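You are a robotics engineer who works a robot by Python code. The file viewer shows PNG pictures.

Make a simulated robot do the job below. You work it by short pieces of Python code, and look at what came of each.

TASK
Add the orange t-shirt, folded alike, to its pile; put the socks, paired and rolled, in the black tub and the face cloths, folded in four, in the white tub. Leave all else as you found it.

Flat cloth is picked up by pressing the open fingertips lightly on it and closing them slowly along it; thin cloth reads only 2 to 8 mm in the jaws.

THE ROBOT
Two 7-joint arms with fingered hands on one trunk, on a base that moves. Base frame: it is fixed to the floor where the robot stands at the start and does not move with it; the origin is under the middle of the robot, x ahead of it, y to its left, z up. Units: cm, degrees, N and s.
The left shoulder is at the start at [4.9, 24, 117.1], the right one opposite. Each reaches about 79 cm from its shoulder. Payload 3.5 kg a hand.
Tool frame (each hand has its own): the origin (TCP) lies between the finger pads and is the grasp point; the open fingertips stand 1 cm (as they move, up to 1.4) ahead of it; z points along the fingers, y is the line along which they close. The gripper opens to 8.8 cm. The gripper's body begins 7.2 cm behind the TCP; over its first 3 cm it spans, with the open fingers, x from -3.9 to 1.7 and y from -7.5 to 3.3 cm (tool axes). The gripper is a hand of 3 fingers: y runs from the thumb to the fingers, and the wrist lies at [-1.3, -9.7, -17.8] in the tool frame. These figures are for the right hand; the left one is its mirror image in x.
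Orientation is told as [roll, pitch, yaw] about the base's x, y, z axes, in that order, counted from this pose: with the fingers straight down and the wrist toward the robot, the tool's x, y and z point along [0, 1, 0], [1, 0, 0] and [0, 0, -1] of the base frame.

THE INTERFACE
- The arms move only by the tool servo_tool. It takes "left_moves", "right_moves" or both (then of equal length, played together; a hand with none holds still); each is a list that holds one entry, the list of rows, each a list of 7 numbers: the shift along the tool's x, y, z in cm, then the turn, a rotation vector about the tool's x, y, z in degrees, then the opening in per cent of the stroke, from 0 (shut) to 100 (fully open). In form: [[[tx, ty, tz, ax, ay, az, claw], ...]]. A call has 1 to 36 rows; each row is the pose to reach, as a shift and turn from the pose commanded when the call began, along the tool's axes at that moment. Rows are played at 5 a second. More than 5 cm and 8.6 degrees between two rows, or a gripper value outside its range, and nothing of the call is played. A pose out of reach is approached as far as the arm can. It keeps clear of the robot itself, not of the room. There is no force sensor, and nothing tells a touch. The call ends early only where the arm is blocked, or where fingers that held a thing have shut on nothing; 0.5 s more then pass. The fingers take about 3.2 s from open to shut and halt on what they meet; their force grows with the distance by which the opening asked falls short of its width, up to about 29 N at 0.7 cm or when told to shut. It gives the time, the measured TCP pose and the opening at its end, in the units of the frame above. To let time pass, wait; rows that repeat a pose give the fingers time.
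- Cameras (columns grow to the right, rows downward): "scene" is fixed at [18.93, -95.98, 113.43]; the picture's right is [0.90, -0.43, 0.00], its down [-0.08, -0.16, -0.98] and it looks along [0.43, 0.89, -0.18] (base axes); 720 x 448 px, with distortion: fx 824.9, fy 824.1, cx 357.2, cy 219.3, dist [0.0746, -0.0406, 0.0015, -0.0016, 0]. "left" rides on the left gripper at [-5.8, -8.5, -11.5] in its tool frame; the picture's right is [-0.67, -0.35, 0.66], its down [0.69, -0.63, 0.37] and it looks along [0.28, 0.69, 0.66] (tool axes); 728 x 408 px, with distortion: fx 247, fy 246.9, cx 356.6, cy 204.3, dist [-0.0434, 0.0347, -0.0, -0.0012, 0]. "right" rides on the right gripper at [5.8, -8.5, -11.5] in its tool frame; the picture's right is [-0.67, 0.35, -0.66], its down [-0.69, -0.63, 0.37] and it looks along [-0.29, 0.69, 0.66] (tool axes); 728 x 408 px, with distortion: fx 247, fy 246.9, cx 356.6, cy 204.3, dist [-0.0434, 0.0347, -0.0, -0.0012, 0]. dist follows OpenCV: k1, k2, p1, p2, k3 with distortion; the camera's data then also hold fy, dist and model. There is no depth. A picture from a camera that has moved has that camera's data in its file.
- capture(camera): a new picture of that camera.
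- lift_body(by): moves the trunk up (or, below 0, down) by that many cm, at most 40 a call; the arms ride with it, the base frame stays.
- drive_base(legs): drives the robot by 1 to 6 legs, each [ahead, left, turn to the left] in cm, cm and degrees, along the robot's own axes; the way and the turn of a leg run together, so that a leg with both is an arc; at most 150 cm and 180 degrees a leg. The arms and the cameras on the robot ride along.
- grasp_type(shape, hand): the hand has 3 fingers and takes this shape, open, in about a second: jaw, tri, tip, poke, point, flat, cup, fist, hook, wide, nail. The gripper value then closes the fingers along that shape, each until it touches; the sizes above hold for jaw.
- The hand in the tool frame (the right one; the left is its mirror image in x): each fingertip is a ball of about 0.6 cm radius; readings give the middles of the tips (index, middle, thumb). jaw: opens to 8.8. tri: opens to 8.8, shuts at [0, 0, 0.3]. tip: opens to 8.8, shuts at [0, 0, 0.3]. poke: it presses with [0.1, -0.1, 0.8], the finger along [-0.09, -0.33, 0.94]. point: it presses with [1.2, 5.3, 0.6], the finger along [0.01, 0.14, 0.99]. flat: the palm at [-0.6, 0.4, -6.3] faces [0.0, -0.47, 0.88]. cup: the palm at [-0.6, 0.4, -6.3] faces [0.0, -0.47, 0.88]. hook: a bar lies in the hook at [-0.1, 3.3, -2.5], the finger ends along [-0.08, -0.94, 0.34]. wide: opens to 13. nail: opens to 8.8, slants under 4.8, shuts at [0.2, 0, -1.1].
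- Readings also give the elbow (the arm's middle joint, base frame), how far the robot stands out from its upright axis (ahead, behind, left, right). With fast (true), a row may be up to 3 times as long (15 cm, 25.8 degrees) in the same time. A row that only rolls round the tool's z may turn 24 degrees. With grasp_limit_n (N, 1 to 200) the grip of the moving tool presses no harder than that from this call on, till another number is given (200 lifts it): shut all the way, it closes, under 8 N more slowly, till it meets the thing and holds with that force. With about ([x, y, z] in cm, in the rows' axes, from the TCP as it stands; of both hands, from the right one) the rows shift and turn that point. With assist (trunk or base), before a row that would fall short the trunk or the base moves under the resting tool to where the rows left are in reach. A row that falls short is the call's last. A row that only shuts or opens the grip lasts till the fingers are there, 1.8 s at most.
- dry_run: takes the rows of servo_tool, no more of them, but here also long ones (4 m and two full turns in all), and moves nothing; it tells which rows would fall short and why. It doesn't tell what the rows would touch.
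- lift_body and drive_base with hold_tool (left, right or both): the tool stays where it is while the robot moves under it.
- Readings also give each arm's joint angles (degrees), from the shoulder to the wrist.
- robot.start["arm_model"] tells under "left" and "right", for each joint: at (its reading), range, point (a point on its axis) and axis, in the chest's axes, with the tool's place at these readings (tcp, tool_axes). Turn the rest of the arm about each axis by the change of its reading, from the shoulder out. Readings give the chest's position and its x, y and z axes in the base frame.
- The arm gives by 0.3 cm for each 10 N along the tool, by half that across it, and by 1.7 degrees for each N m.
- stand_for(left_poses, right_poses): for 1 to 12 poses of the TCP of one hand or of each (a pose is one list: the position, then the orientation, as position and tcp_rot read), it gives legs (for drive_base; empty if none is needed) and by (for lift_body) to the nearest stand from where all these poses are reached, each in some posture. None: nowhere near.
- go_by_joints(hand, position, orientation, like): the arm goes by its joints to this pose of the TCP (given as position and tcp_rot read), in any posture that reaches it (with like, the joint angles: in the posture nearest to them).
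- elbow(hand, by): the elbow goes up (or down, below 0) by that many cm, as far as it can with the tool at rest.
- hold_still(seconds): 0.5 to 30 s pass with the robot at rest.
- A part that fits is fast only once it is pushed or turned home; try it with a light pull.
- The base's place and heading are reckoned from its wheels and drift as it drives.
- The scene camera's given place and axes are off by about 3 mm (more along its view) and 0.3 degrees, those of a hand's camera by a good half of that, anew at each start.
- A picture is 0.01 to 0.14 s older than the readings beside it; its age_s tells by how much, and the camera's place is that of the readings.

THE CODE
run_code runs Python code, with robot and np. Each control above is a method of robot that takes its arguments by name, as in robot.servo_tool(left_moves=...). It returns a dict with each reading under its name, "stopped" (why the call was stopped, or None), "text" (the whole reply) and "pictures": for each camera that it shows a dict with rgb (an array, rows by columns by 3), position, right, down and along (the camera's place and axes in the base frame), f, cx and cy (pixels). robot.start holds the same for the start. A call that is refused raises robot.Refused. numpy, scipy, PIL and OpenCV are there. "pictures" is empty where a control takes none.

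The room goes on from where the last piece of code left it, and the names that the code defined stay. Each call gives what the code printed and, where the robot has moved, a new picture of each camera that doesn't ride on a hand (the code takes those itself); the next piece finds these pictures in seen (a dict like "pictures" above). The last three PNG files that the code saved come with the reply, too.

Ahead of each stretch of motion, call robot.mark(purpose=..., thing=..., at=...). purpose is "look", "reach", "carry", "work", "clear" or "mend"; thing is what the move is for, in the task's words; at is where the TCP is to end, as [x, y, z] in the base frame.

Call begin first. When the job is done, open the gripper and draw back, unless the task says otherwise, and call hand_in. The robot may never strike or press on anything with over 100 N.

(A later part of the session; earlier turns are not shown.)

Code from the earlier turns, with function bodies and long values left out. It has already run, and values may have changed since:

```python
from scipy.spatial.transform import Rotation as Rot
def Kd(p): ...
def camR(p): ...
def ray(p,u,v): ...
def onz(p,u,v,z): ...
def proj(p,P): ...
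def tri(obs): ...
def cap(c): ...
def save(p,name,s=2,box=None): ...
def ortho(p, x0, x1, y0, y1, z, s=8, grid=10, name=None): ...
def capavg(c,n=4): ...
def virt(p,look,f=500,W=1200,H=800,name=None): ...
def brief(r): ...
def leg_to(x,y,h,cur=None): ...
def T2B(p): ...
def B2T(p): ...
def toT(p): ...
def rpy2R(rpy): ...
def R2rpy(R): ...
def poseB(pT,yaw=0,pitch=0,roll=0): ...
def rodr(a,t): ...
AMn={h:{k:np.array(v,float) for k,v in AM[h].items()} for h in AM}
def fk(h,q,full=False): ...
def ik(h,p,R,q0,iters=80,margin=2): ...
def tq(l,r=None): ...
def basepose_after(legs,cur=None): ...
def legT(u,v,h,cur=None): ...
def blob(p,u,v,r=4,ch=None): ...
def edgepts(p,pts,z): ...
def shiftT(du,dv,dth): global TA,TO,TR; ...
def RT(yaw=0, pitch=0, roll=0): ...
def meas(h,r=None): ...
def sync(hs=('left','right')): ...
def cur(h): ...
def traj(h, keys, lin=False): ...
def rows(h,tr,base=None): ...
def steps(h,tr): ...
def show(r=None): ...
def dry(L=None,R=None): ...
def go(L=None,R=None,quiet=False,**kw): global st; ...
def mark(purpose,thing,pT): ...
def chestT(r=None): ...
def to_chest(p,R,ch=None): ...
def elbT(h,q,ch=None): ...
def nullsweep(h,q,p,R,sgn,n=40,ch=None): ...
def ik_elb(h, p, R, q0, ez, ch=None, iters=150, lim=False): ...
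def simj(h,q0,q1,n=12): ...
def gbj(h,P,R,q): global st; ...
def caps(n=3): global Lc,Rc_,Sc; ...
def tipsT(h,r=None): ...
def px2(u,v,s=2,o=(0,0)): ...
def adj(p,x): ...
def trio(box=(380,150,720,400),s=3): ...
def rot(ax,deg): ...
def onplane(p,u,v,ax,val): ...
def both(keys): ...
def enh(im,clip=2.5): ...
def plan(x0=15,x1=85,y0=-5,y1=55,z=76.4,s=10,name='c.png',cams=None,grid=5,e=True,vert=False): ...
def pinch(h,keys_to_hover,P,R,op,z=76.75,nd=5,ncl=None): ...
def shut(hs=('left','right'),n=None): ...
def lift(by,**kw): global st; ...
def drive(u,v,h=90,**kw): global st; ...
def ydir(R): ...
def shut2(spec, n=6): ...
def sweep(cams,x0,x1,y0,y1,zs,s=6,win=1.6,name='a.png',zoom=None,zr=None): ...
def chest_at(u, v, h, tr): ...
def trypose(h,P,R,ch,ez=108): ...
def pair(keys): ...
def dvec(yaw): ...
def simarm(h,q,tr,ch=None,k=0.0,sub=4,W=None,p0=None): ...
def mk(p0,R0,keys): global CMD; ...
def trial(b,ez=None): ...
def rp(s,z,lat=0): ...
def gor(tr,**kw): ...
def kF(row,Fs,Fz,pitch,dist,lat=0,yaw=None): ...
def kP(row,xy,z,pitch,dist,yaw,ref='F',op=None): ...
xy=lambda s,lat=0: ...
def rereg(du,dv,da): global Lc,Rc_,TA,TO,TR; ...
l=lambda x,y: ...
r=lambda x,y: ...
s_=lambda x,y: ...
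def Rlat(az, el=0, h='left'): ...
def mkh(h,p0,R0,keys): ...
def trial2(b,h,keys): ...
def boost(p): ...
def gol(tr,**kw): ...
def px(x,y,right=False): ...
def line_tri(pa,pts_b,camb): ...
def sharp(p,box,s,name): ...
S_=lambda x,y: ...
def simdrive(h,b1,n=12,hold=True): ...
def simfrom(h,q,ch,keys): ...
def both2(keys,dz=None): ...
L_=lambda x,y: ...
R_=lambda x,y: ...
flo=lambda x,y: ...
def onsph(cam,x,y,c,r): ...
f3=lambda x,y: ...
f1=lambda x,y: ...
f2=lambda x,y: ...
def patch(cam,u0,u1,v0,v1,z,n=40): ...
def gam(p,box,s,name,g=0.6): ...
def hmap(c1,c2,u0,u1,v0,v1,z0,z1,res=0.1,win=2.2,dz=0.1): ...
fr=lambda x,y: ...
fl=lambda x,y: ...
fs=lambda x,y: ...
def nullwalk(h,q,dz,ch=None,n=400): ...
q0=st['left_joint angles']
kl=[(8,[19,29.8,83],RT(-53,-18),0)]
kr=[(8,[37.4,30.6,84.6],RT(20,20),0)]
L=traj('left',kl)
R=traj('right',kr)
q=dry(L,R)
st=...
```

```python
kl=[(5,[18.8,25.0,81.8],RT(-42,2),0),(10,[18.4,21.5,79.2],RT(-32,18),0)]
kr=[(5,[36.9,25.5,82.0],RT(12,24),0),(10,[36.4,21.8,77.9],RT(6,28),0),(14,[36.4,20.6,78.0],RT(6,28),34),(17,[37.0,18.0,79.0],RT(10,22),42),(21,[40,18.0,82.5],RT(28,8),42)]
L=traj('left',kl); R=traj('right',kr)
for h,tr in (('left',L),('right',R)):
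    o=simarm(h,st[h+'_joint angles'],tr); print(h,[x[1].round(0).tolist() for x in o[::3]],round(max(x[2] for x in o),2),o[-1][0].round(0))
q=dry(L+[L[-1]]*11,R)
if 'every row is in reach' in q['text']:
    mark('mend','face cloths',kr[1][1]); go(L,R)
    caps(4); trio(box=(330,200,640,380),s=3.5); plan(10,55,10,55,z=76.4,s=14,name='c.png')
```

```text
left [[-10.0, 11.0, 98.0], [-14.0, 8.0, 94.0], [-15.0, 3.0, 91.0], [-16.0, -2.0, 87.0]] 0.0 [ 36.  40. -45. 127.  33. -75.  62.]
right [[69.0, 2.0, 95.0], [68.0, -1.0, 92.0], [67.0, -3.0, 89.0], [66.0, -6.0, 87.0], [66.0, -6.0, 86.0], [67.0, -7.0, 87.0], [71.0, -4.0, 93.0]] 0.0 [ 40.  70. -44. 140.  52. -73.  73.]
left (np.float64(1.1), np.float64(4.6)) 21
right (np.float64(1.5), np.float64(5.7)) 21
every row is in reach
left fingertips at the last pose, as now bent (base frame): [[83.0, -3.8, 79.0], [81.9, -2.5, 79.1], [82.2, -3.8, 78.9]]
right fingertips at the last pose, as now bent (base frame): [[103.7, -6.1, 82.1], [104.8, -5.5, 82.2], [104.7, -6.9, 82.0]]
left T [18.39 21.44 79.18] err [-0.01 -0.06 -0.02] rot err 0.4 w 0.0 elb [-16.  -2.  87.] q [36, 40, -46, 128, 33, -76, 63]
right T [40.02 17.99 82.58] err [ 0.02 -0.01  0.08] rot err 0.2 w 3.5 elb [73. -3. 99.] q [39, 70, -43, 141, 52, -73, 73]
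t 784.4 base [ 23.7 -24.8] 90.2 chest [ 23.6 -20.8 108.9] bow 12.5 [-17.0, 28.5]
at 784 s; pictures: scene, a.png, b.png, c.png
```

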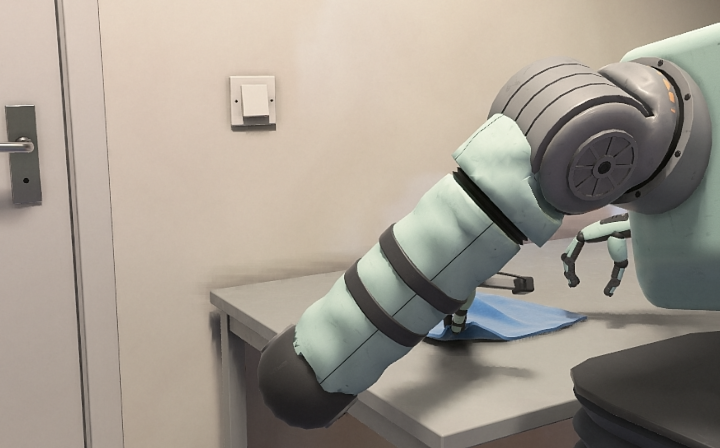

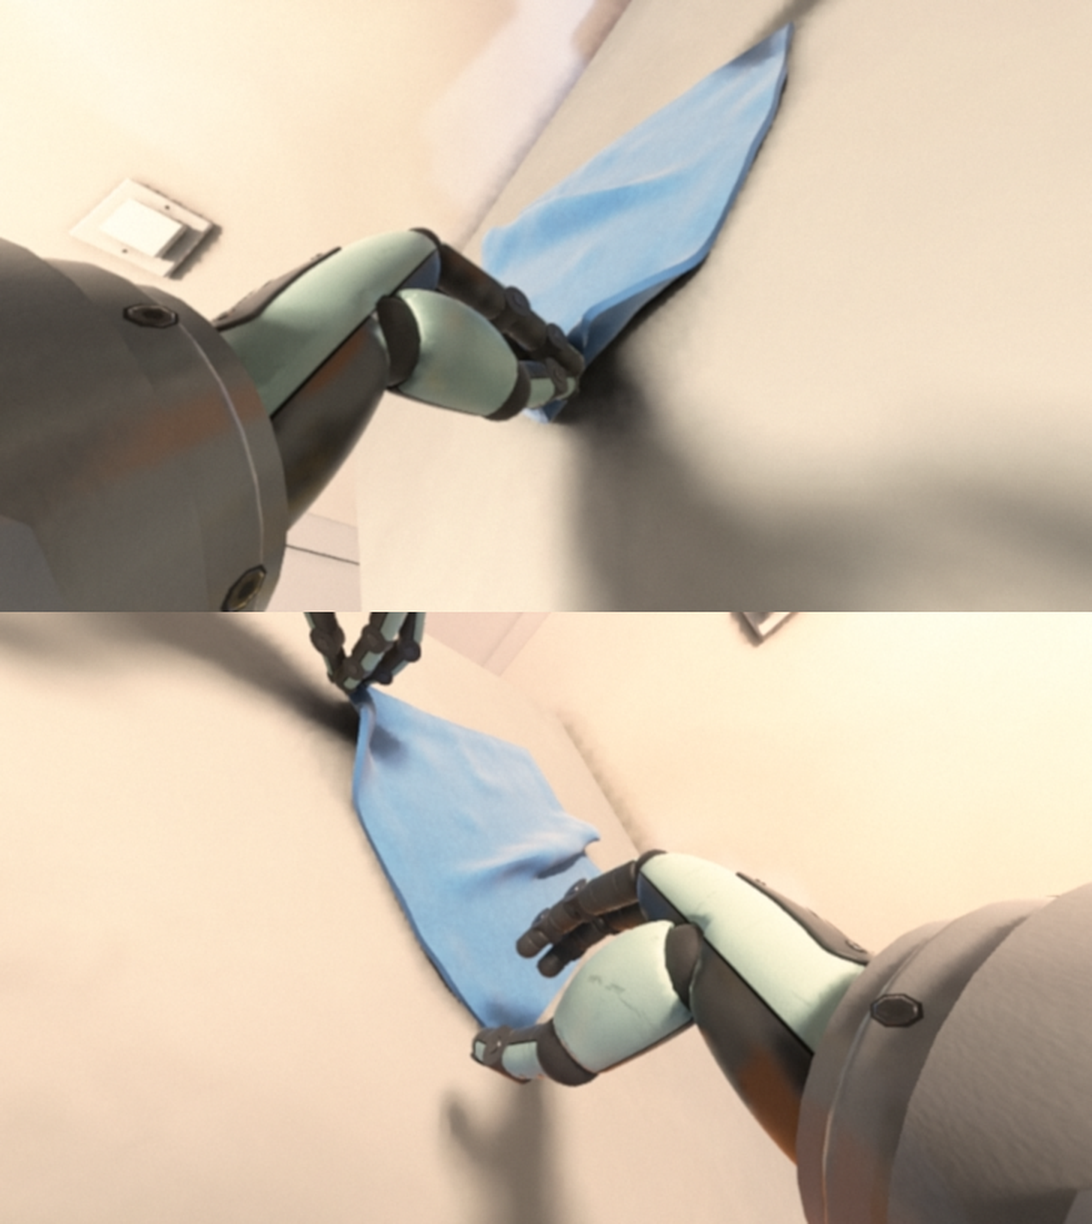

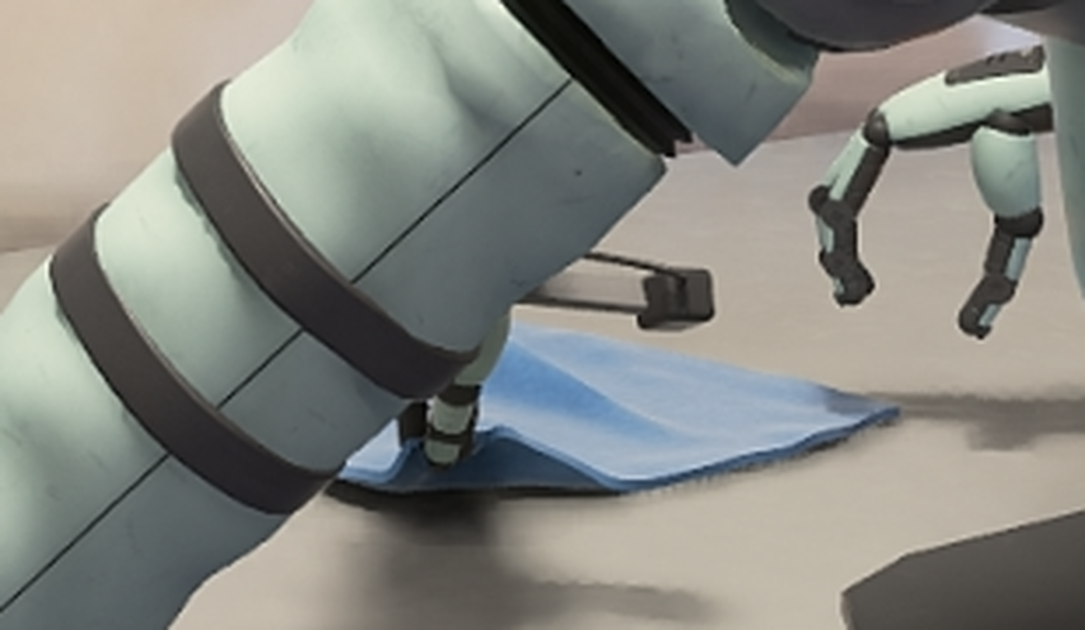

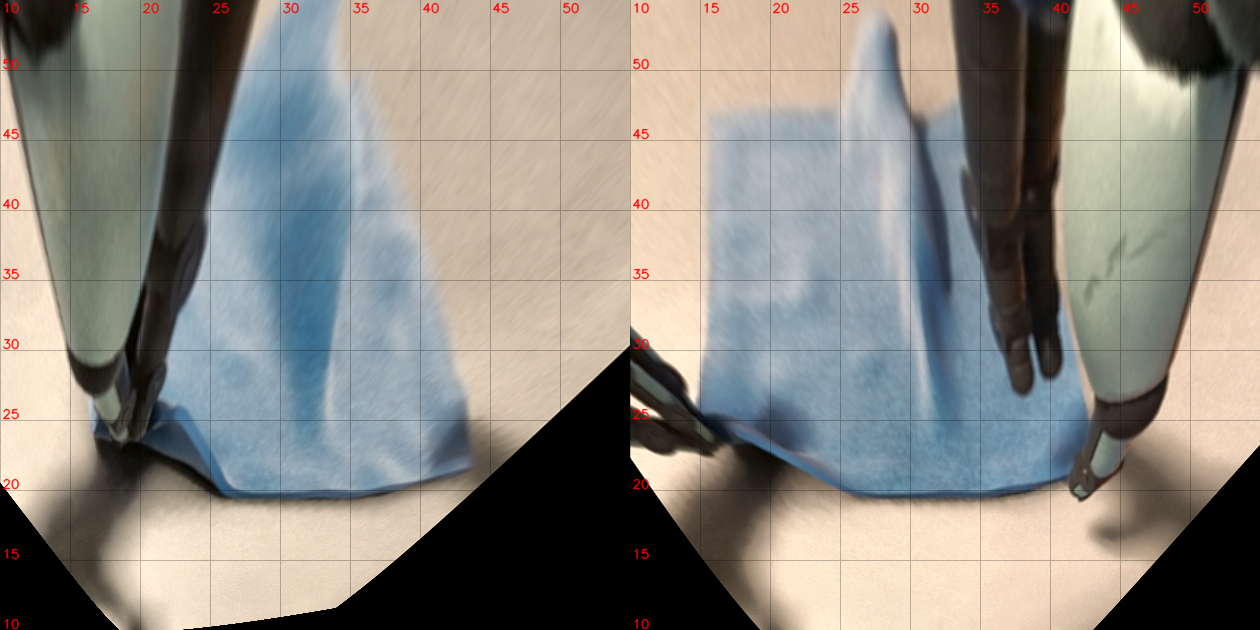

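```python
P,e=tri([(Lc,*px(791,24)),(Sc,330+897/3.5,200+411/3.5)]); print(P,e,onz(Lc,*px(791,24),76.3))
c=onz(Lc,*px(791,24),76.3)[:2]; d=dvec(52)[:2]; T=c+0.9*d
kr=[(4,[T[0]+0.2,T[1]-0.6,80.3],RT(48,3),42),(8,[T[0],T[1],76.9],RT(52,2),42)]
R=traj('right',kr)
q=dry(None,R)
if 'every row is in reach' in q['text']:
    mark('reach','face cloths',kr[1][1]); gor(R)
    caps(4); sharp(Rc_,(250,160,430,330),6,'a.png'); sharp(Lc,(320,190,440,300),8,'b.png'); print(tipsT('right').round(1))
```

```text
[43.25353767 21.36213246 76.24740523] [0.17 0.17] [43.57297556 21.47753247 76.3       ]
right (np.float64(1.7), np.float64(5.2)) 8
every row is in reach
right fingertips at the last pose, as now bent (base frame): [[104.7, -1.1, 76.6], [105.5, 0.2, 76.7], [108.9, -3.6, 76.5]]
steps (np.float64(1.7), np.float64(5.2)) lowest elbow [ 74.  -3. 100.] max err 0.00 qend [ 47.  72. -54. 117.  78. -47.  17.]
left T [18.39 21.42 79.2 ] err [-0.01 -0.08  0.  ] rot err 0.4 w 0.0 elb [-16.  -2.  87.] q [36, 40, -46, 128, 33, -76, 63]
right T [42.89 22.02 77.07] err [ 0.03 -0.01  0.17] rot err 0.4 w 3.5 elb [ 73.  -2. 101.] q [46, 72, -52, 118, 78, -47, 17]
t 786.5 base [ 23.7 -24.8] 90.2 chest [ 23.6 -20.8 108.9] bow 12.4 [-17.0, 28.5]
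[[40.7 23.1 76.9]
 [41.6 24.3 76.9]
 [44.8 20.5 76.6]]
at 786 s; pictures: scene, a.png, b.png
```

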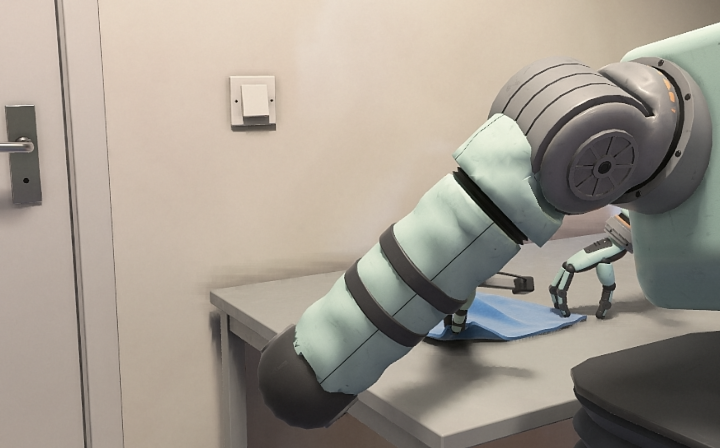

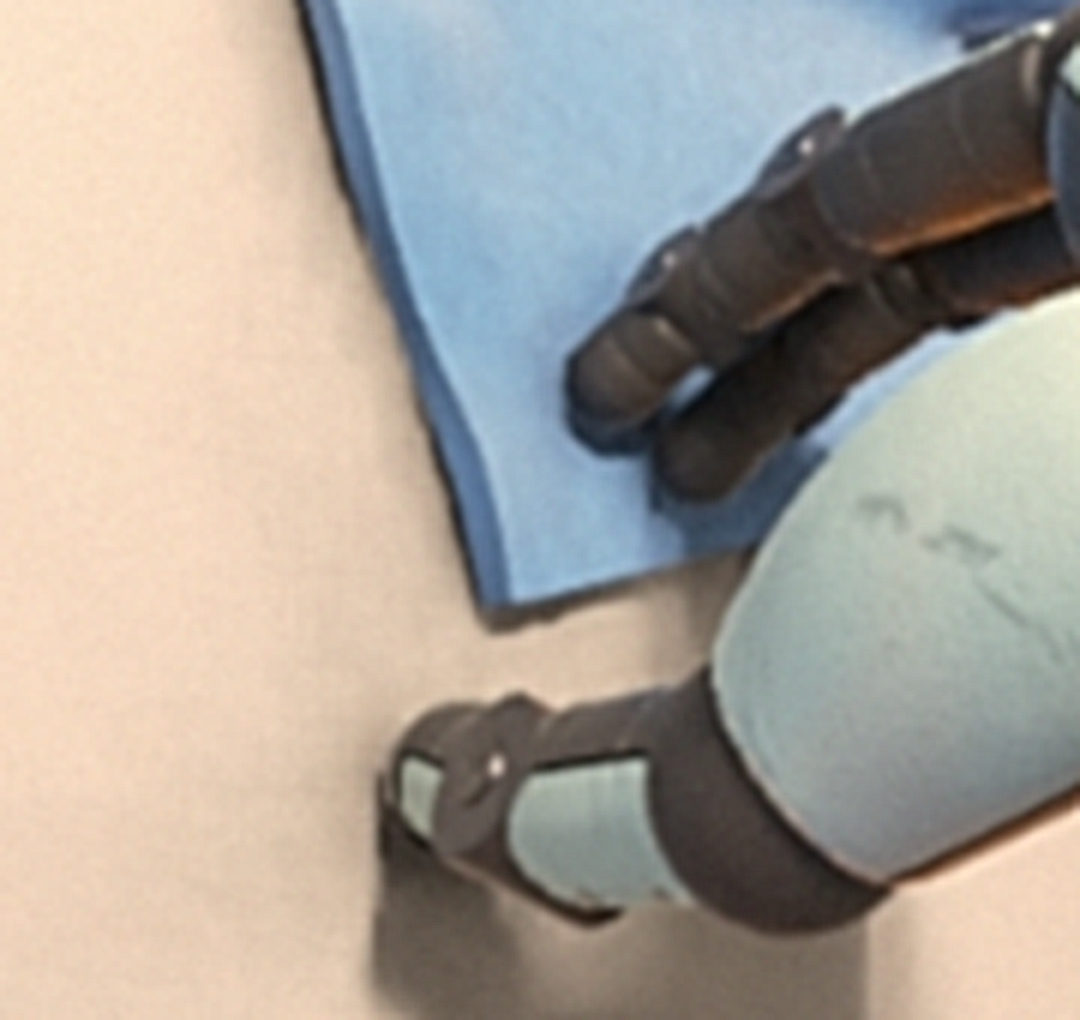

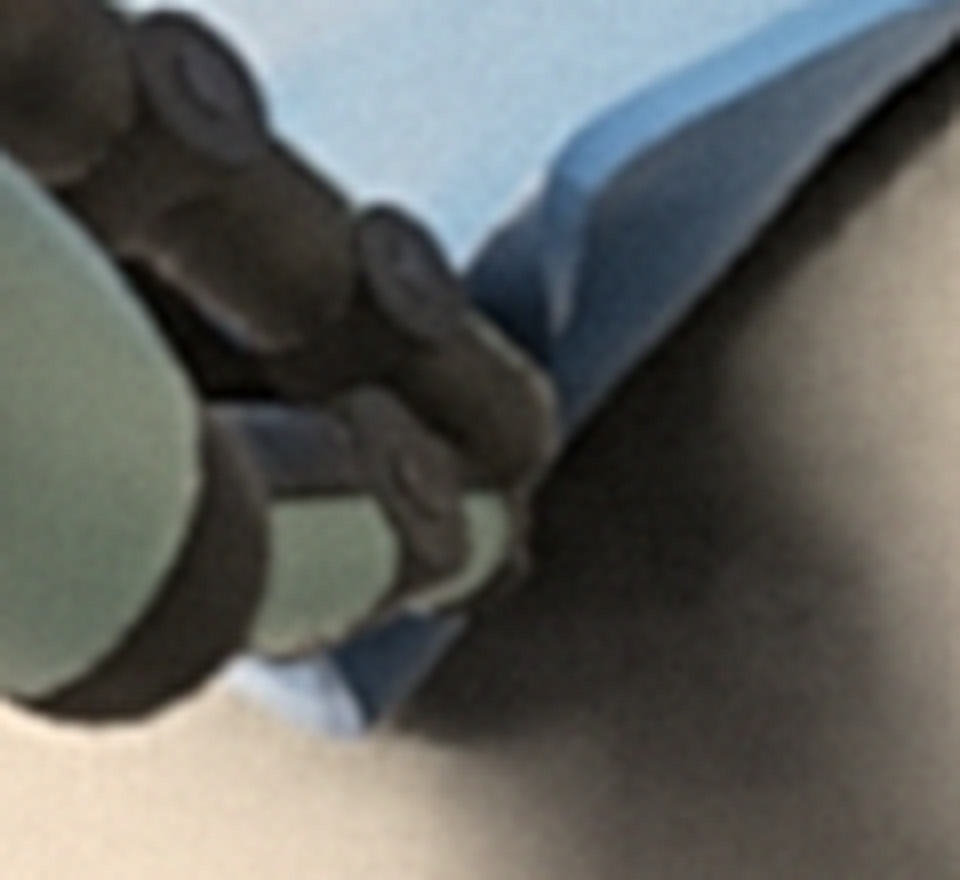

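```python
kr=[(7,[T[0]-0.3,T[1]+0.25,76.9],RT(52,2),0),(9,None,None,0),(12,[T[0]-0.6,T[1]-0.2,79.2],RT(44,10),0)]
R=traj('right',kr)
mark('reach','face cloths',kr[0][1]); gor(R,grasp_limit_n=12)
caps(8); sharp(Rc_,(270,190,410,320),7,'a.png')
c=proj(Rc_,meas('left')[0]); x,y=int(c[0]),int(c[1]); print(c); gam(Rc_,(x-45,max(0,y-40),x+45,y+50),10,'b.png',0.7)
gam(Sc,(425,285,485,345),14,'c.png',0.7); print(st['left_fingertips'],st['right_fingertips'])
```

```text
steps (np.float64(1.2), np.float64(3.8)) lowest elbow [ 74.  -4. 100.] max err 0.00 qend [ 39.  73. -46. 124.  63. -43.  33.]
left T [18.39 21.47 79.22] err [-0.01 -0.03  0.02] rot err 0.4 w 0.0 elb [-16.  -2.  87.] q [36, 40, -46, 128, 33, -76, 63]
right T [42.28 21.86 79.22] err [0.01 0.03 0.02] rot err 0.2 w 0.67 elb [ 74.  -4. 101.] q [40, 74, -46, 125, 62, -42, 34]
t 789.7 base [ 23.7 -24.7] 90.2 chest [ 23.6 -20.8 109. ] bow 12.4 [-17.0, 28.5]
[264.98518128  13.56599314]
[[-0.6, -0.14, 0.15], [0.99, 0.62, 0.44], [0.11, -0.42, 0.15]] [[0.55, 0.91, 0.29], [-0.9, 0.61, 0.08], [0.05, -0.39, 0.01]]
at 790 s; pictures: scene, a.png, b.png, c.png
```

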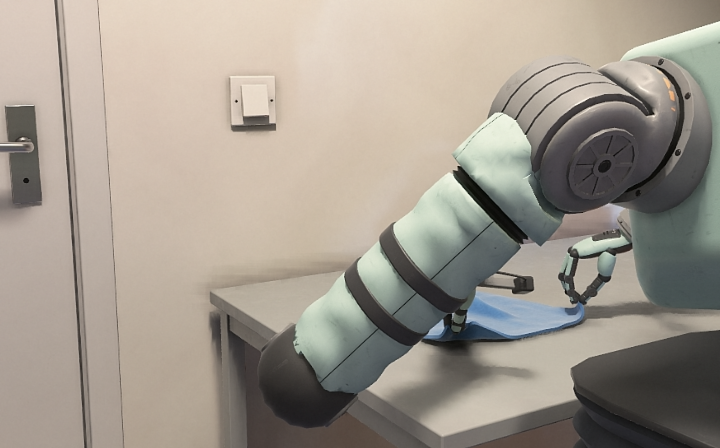

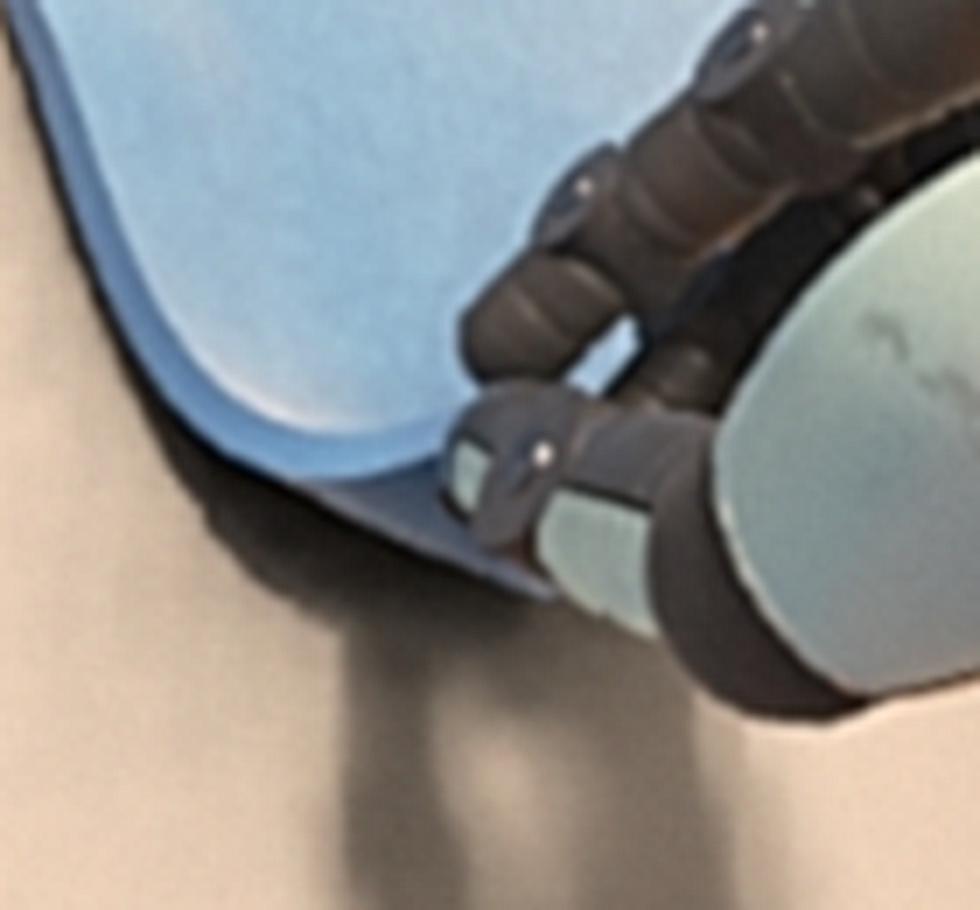

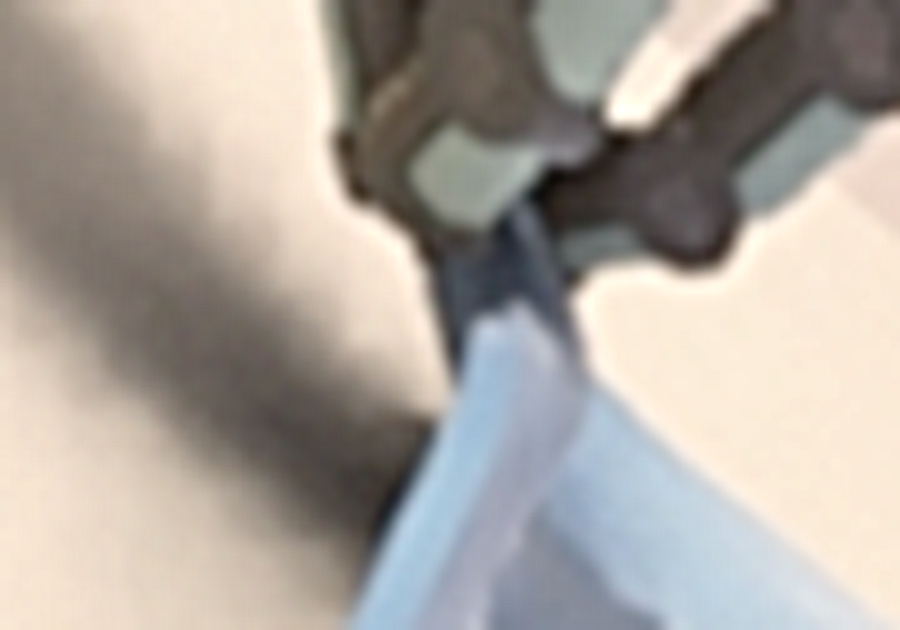

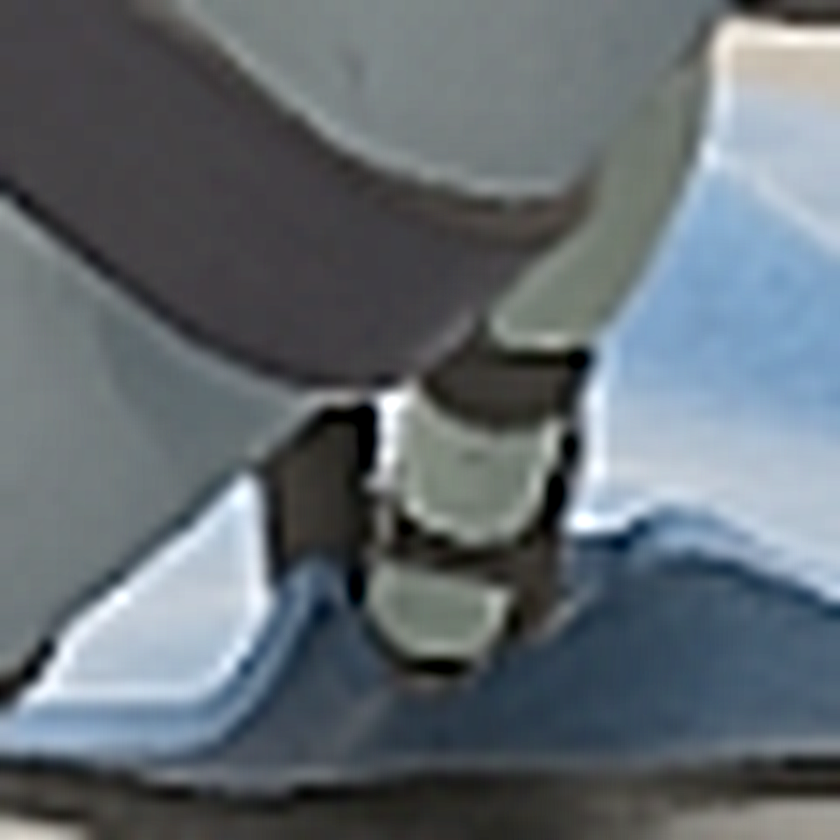

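```python
kl=[(5,[16.5,22.5,86],RT(-24,22),0),(11,[13,23.3,98],RT(-10,27),0),(17,[10.9,23.3,107],RT(0,30),0)]
kr=[(5,[41.0,22.6,86],RT(32,16),0),(11,[38.2,23.3,98],RT(13,25),0),(17,[36.5,23.3,107],RT(0,30),0)]
L=traj('left',kl); R=traj('right',kr)
print([round(float(np.linalg.norm(a[0]-b[0])),1) for a,b in zip(L,R)])
for h,tr in (('left',L),('right',R)):
    o=simarm(h,st[h+'_joint angles'],tr); print(h,[x[1].round(0).tolist() for x in o[::4]],round(max(x[2] for x in o),2),o[-1][0].round(0))
q=dry(L,R)
if 'every row is in reach' in q['text']:
    mark('work','face cloths',kr[-1][1])
    if go(L,R):
        drive(17.0,-40.5,90); show()
    caps(4); trio(box=(380,0,720,448),s=2.5)
```

```text
[24.0, 24.1, 24.2, 24.4, 24.5, 24.6, 24.8, 24.9, 25.0, 25.1, 25.2, 25.3, 25.4, 25.4, 25.5, 25.6, 25.6]
left [[-16.0, -2.0, 87.0], [-16.0, -1.0, 87.0], [-13.0, 3.0, 88.0], [-9.0, 7.0, 90.0], [-13.0, 11.0, 100.0]] 1.09 [  71.   42.  -27.  142.   97. -164.  135.]
right [[74.0, -4.0, 100.0], [74.0, -4.0, 100.0], [72.0, 0.0, 100.0], [68.0, 6.0, 103.0], [65.0, 10.0, 109.0]] 0.4 [  83.   58.  -42.  143.   89. -139.  133.]
left (np.float64(2.3), np.float64(2.5)) 17
right (np.float64(2.2), np.float64(3.5)) 17
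every row is in reach
left fingertips at the last pose, as now bent (base frame): [[75.5, -1.9, 106.8], [73.9, -1.3, 107.0], [74.8, -2.2, 106.7]]
right fingertips at the last pose, as now bent (base frame): [[100.0, -0.2, 107.2], [101.4, -0.5, 107.2], [100.4, -1.3, 106.8]]
time: 791.0
left_position: [81.13, -2.77, 83.75]
left_tcp_rot: [0.4, -20.6, 65.5]
left_grip_width: 0.0
left_shape: jaw
left_fingertips: [[-0.6, -0.14, 0.15], [0.99, 0.62, 0.44], [0.11, -0.42, 0.15]]
left_joint angles: [37.1, 38.8, -40.5, 132.9, 35.5, -86.1, 68.7]
left_elbow: [49.1, -27.3, 86.9]
right_position: [105.5, -1.75, 83.74]
right_tcp_rot: [0.0, -14.3, 127.2]
right_grip_width: 0.0
right_shape: jaw
right_fingertips: [[0.47, 0.42, 0.28], [-0.96, 0.27, 0.3], [-0.04, -0.34, 0.24]]
right_joint angles: [37.5, 73.3, -38.8, 131.8, 54.1, -52.1, 52.7]
right_elbow: [139.1, -27.5, 100.31]
left joints allow a turn about the tool's z of: [300.0, -70.0]
right joints allow a turn about the tool's z of: [80.0, -20.0]
trunk travel left (down, up): [-17.0, 28.4]
robot x, y, heading: [89.36, -49.49, 92.2]
stands out: [50.0, 24.0, 47.0, 58.0]
chest position: [89.09, -45.57, 108.96]
chest axes: [[-0.0346, 0.9761, -0.2146], [-0.9994, -0.0353, 0.0006], [-0.007, 0.2145, 0.9767]]
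stopped in row 4 (right hand): the held thing left the tool; the commanded pose is now the measured one
STOPPED: stopped in row 4 (right hand): the held thing left the tool; the commanded pose is now the measured one
left T [17.11 22.22 83.75] err [  6.21  -1.08 -23.25] rot err 27.9 w 0.0 elb [-16.  -1.  87.] q [37, 39, -40, 133, 36, -86, 69]
right T [41.51 22.4  83.74] err [  5.01  -0.9  -23.26] rot err 38.5 w 0.0 elb [ 74.  -4. 100.] q [38, 73, -39, 132, 54, -52, 53]
t 791.0 base [ 23.7 -24.8] 90.2 chest [ 23.6 -20.8 109. ] bow 12.4 [-17.0, 28.4]
at 791 s; pictures: scene, a.png, b.png
```

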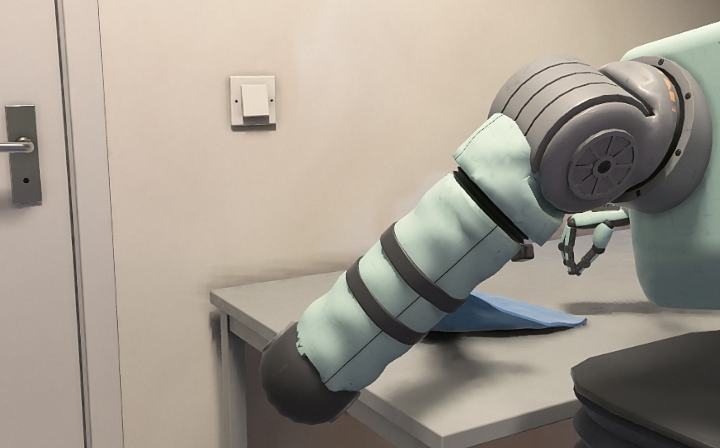

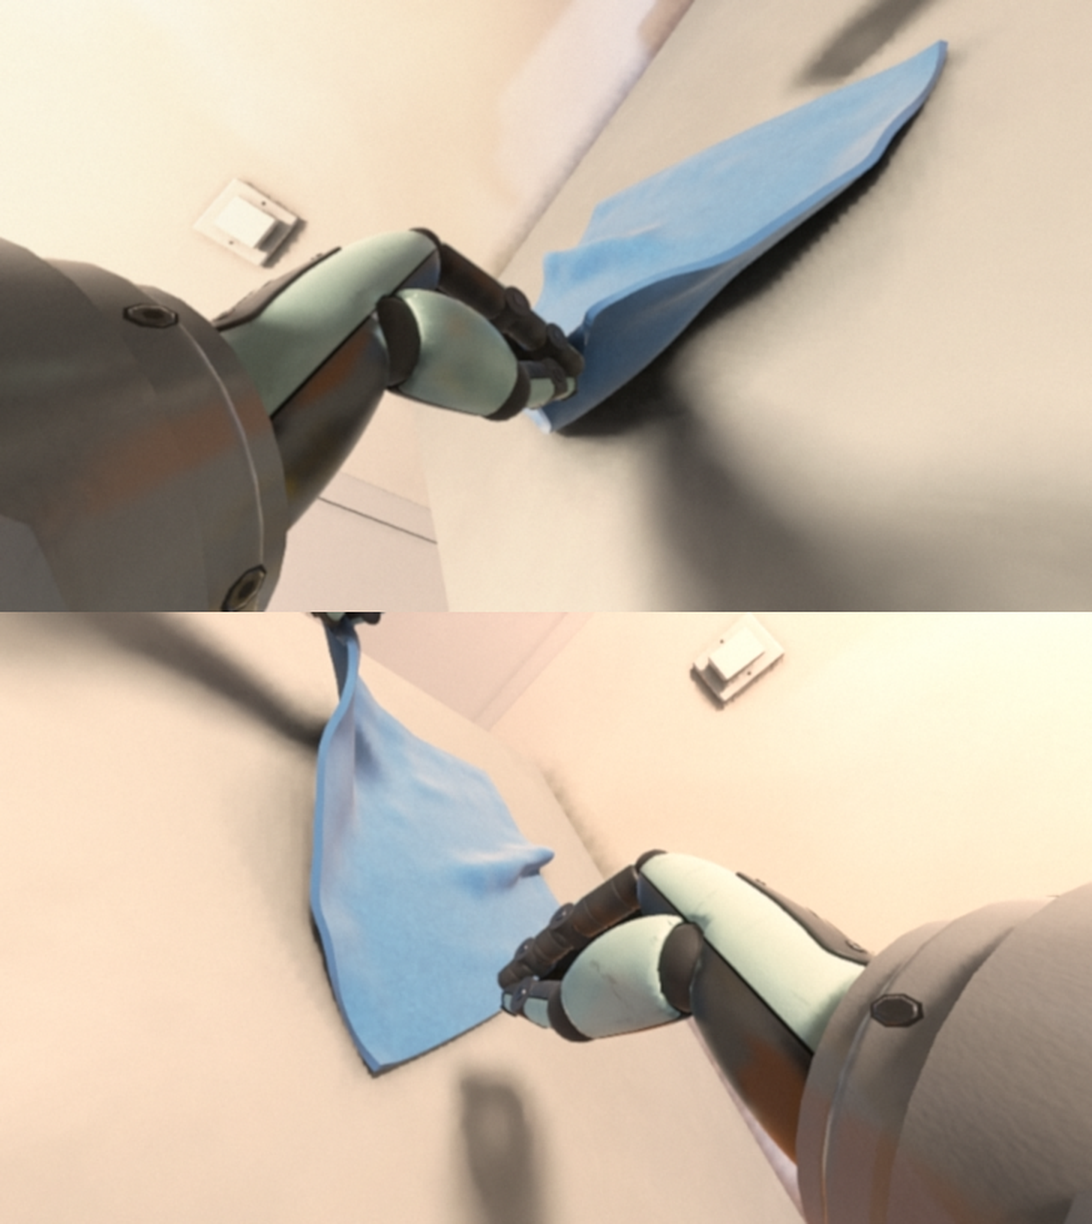

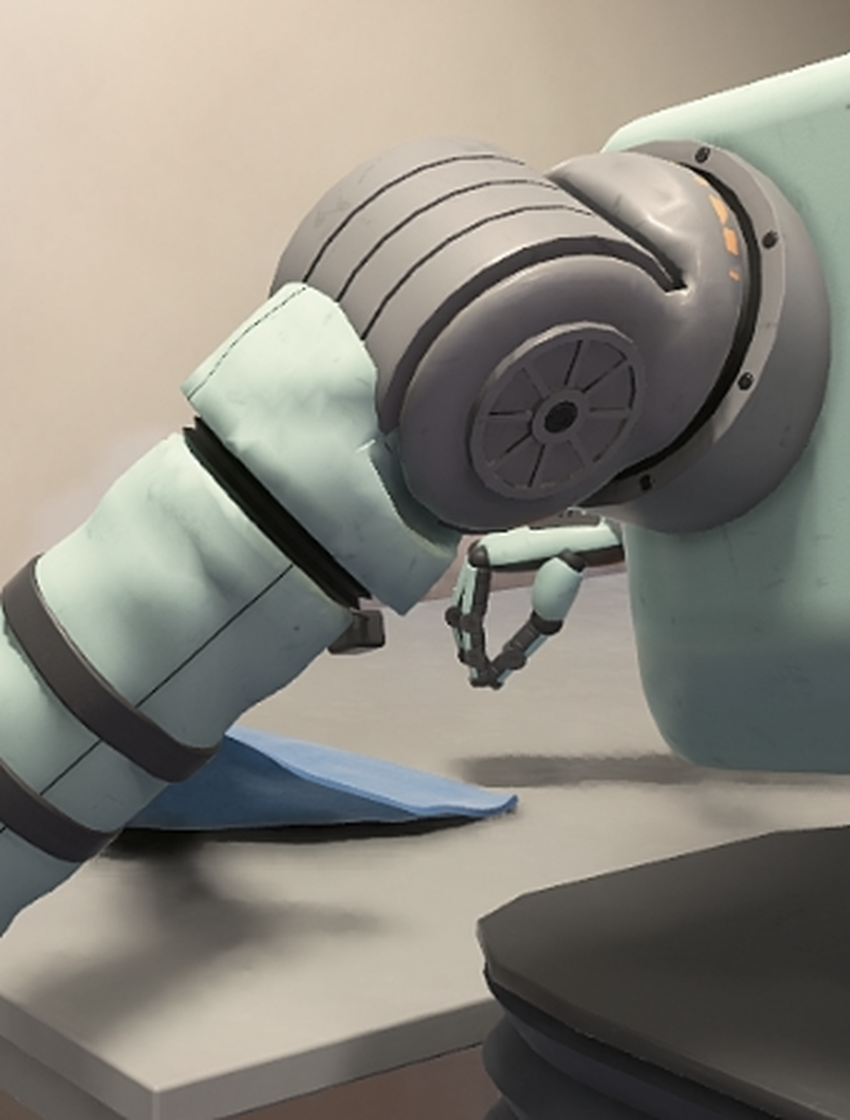

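```python
caps(8)
sharp(Rc_,(200,240,320,330),8,'a.png'); sharp(Lc,(560,10,660,110),8,'b.png'); sharp(Sc,(540,300,600,340),14,'c.png')
```

```text
at 791 s; pictures: a.png, b.png, c.png
```

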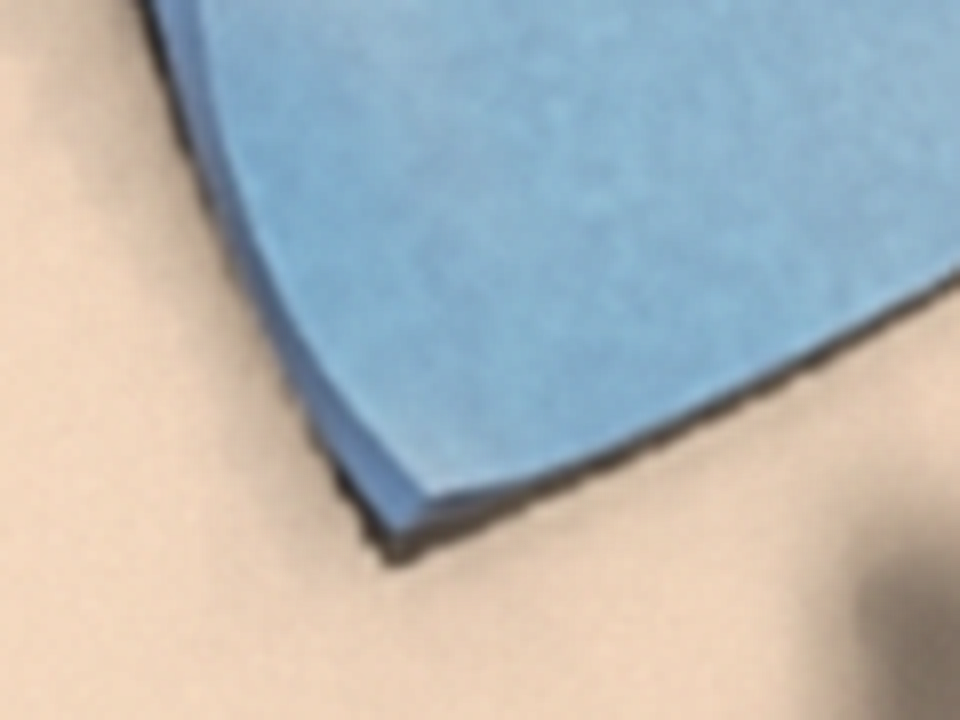

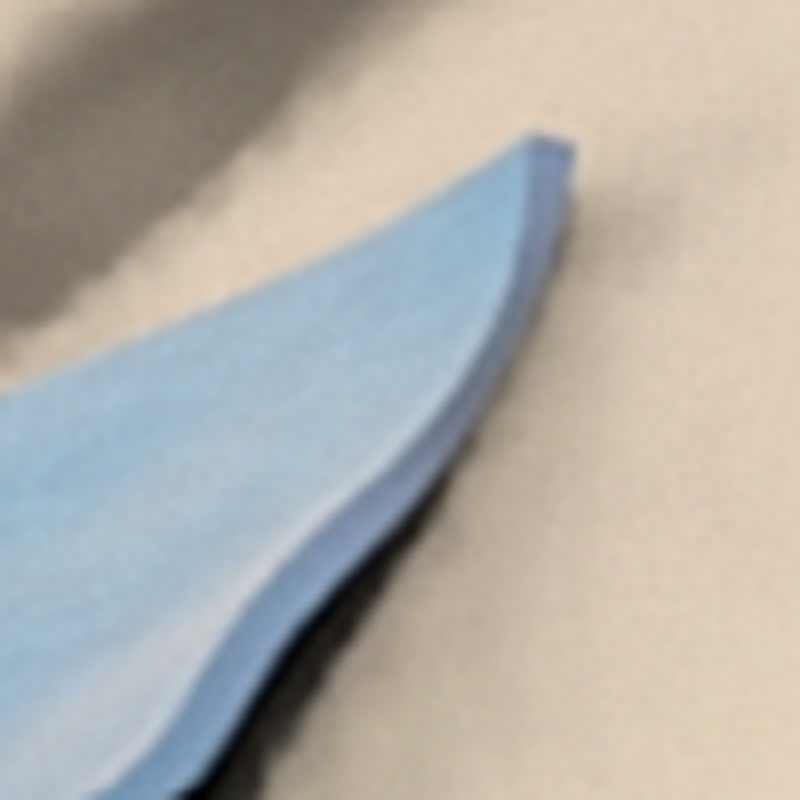

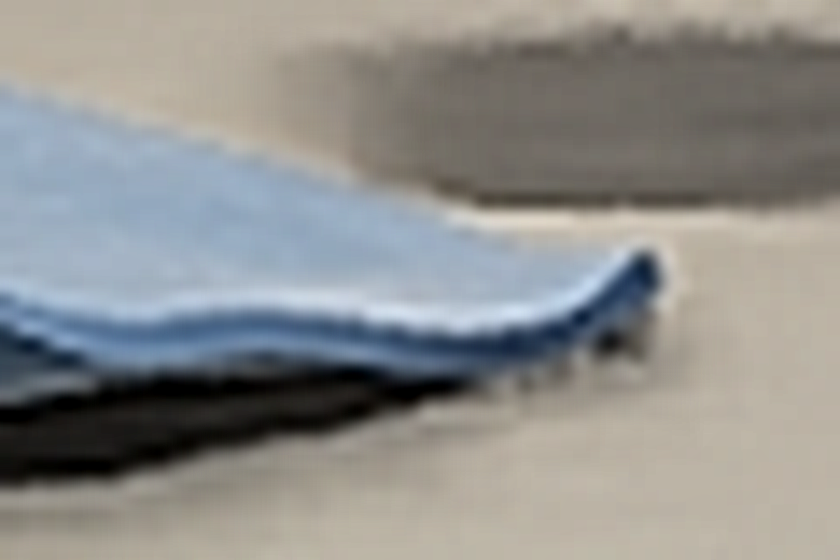

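```python
P,e=tri([(Rc_,200+415/8-0.44,240+515/8-0.44),(Lc,560+555/8-0.44,10+143/8-0.44)]); print(P.round(2),e)
e1_=onz(Rc_,200+200/8,240+130/8,76.3)-P; e2_=onz(Rc_,200+900/8,240+295/8,76.3)-P
b=e1_[:2]/np.linalg.norm(e1_[:2])+e2_[:2]/np.linalg.norm(e2_[:2]); yw=np.degrees(np.arctan2(-b[0],b[1])); print(e1_,e2_,yw)
d=dvec(yw)[:2]; F=P[:2]+3.6*d
kl=[(8,[17.6,21.8,80.5],RT(-28,20),0)]
kr=[kP(5,F,3.6,7,5.4,yw),kP(9,F,1.0,6,5.4,yw),kP(10,F,0.92,6,5.4,yw)]
L=traj('left',kl); R=traj('right',kr)
q=dry(L+[L[-1]]*2,R)
if 'every row is in reach' in q['text']:
    mark('mend','face cloths',kr[-1][1]); go(L,R)
    caps(4); sharp(Rc_,(250,160,430,330),6,'a.png'); sharp(Sc,(540,270,630,340),10,'c.png'); print(tipsT('right').round(2))
```

```text
[41.75 19.82 76.76] [0.02 0.02]
[-3.78865946 -0.34007009 -0.46182052] [-0.19248524  6.56724707 -0.46182052] 48.40398795122387
left (np.float64(0.4), np.float64(0.2)) 10
right (np.float64(1.1), np.float64(3.0)) 10
every row is in reach
left fingertips at the last pose, as now bent (base frame): [[82.2, -3.5, 80.3], [81.1, -2.1, 80.4], [81.4, -3.4, 80.2]]
right fingertips at the last pose, as now bent (base frame): [[104.5, -3.9, 76.5], [105.6, -2.8, 76.5], [105.5, -3.9, 76.5]]
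left T [17.59 21.72 80.52] err [-0.01 -0.08  0.02] rot err 0.2 w 0.0 elb [-16.  -2.  86.] q [34, 39, -43, 130, 30, -79, 66]
right T [41.   20.36 77.17] err [-0.08 -0.05  0.38] rot err 0.5 w 4.17 elb [ 73.  -3. 100.] q [42, 71, -51, 124, 65, -47, 30]
t 793.5 base [ 23.7 -24.8] 90.2 chest [ 23.6 -21.  109. ] bow 12.3 [-17.0, 28.4]
[[38.56 21.79 77.15]
 [39.63 22.9  77.08]
 [43.13 18.58 76.69]]
at 794 s; pictures: scene, a.png, c.png
```

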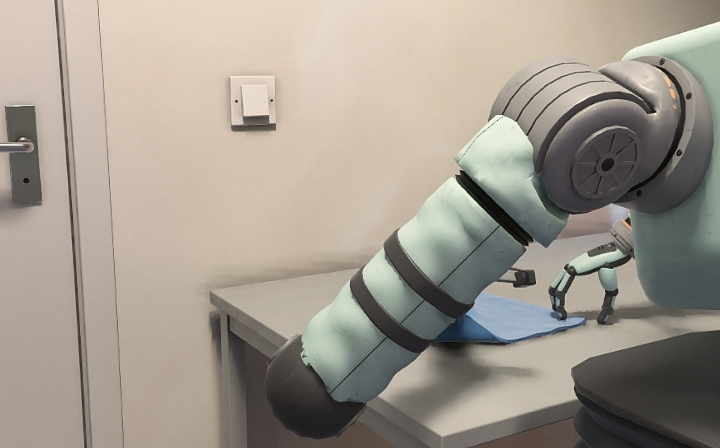

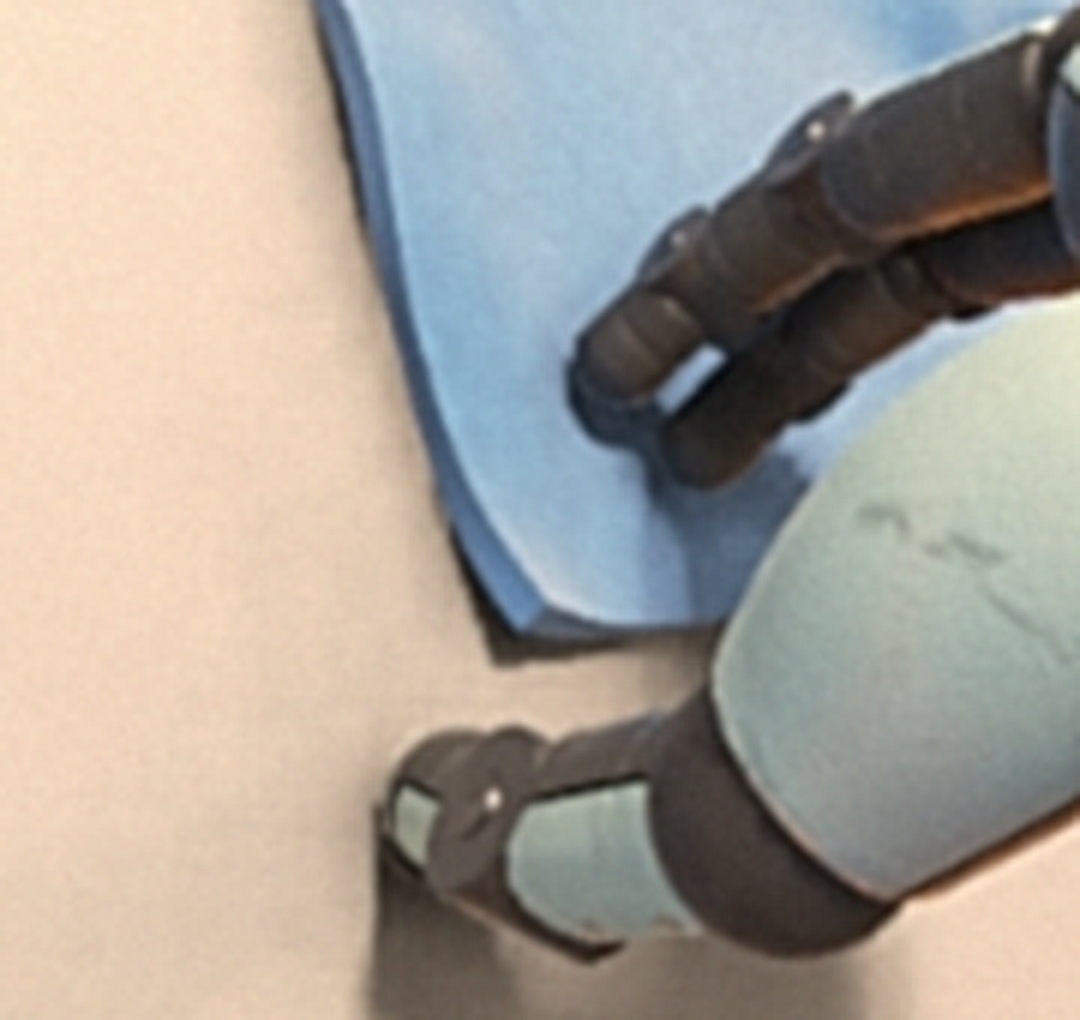

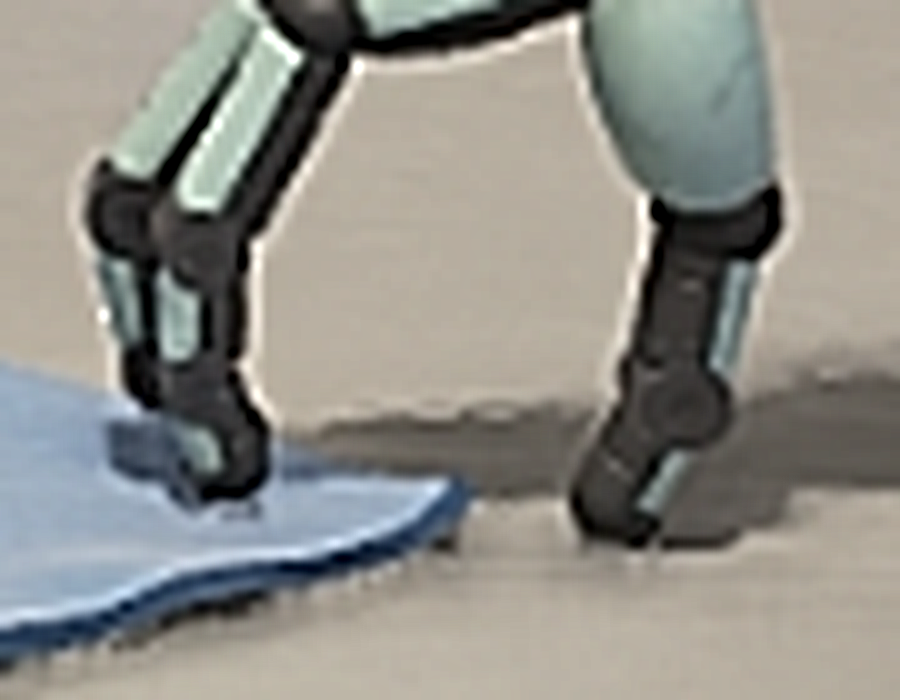

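```python
kr=[kP(2,F,0.85,0.5,5.4,yw),kP(6,F,0.85,1,3.6,yw),kP(10,F,0.85,2,2.0,yw)]
R=traj('right',kr)
mark('mend','face cloths',kr[-1][1]); gor(R,grasp_limit_n=12)
caps(4); sharp(Rc_,(250,160,430,330),6,'a.png'); sharp(Sc,(540,270,630,340),10,'c.png'); print(tipsT('right').round(2))
```

```text
steps (np.float64(0.3), np.float64(2.8)) lowest elbow [72. -0. 99.] max err 0.00 qend [ 48.  67. -53. 120.  69. -53.  31.]
left T [17.6  21.76 80.54] err [-0.   -0.04  0.04] rot err 0.2 w 0.0 elb [-16.  -2.  86.] q [34, 39, -43, 130, 30, -79, 66]
right T [39.81 21.53 77.03] err [ 0.   -0.01  0.07] rot err 0.2 w 1.4 elb [72. -1. 99.] q [47, 67, -53, 121, 69, -53, 32]
t 796.0 base [ 23.7 -24.8] 90.2 chest [ 23.6 -20.8 109. ] bow 12.4 [-17.0, 28.4]
[[38.83 21.76 76.85]
 [39.51 22.96 77.01]
 [40.07 21.24 77.08]]
at 796 s; pictures: scene, a.png, c.png
```

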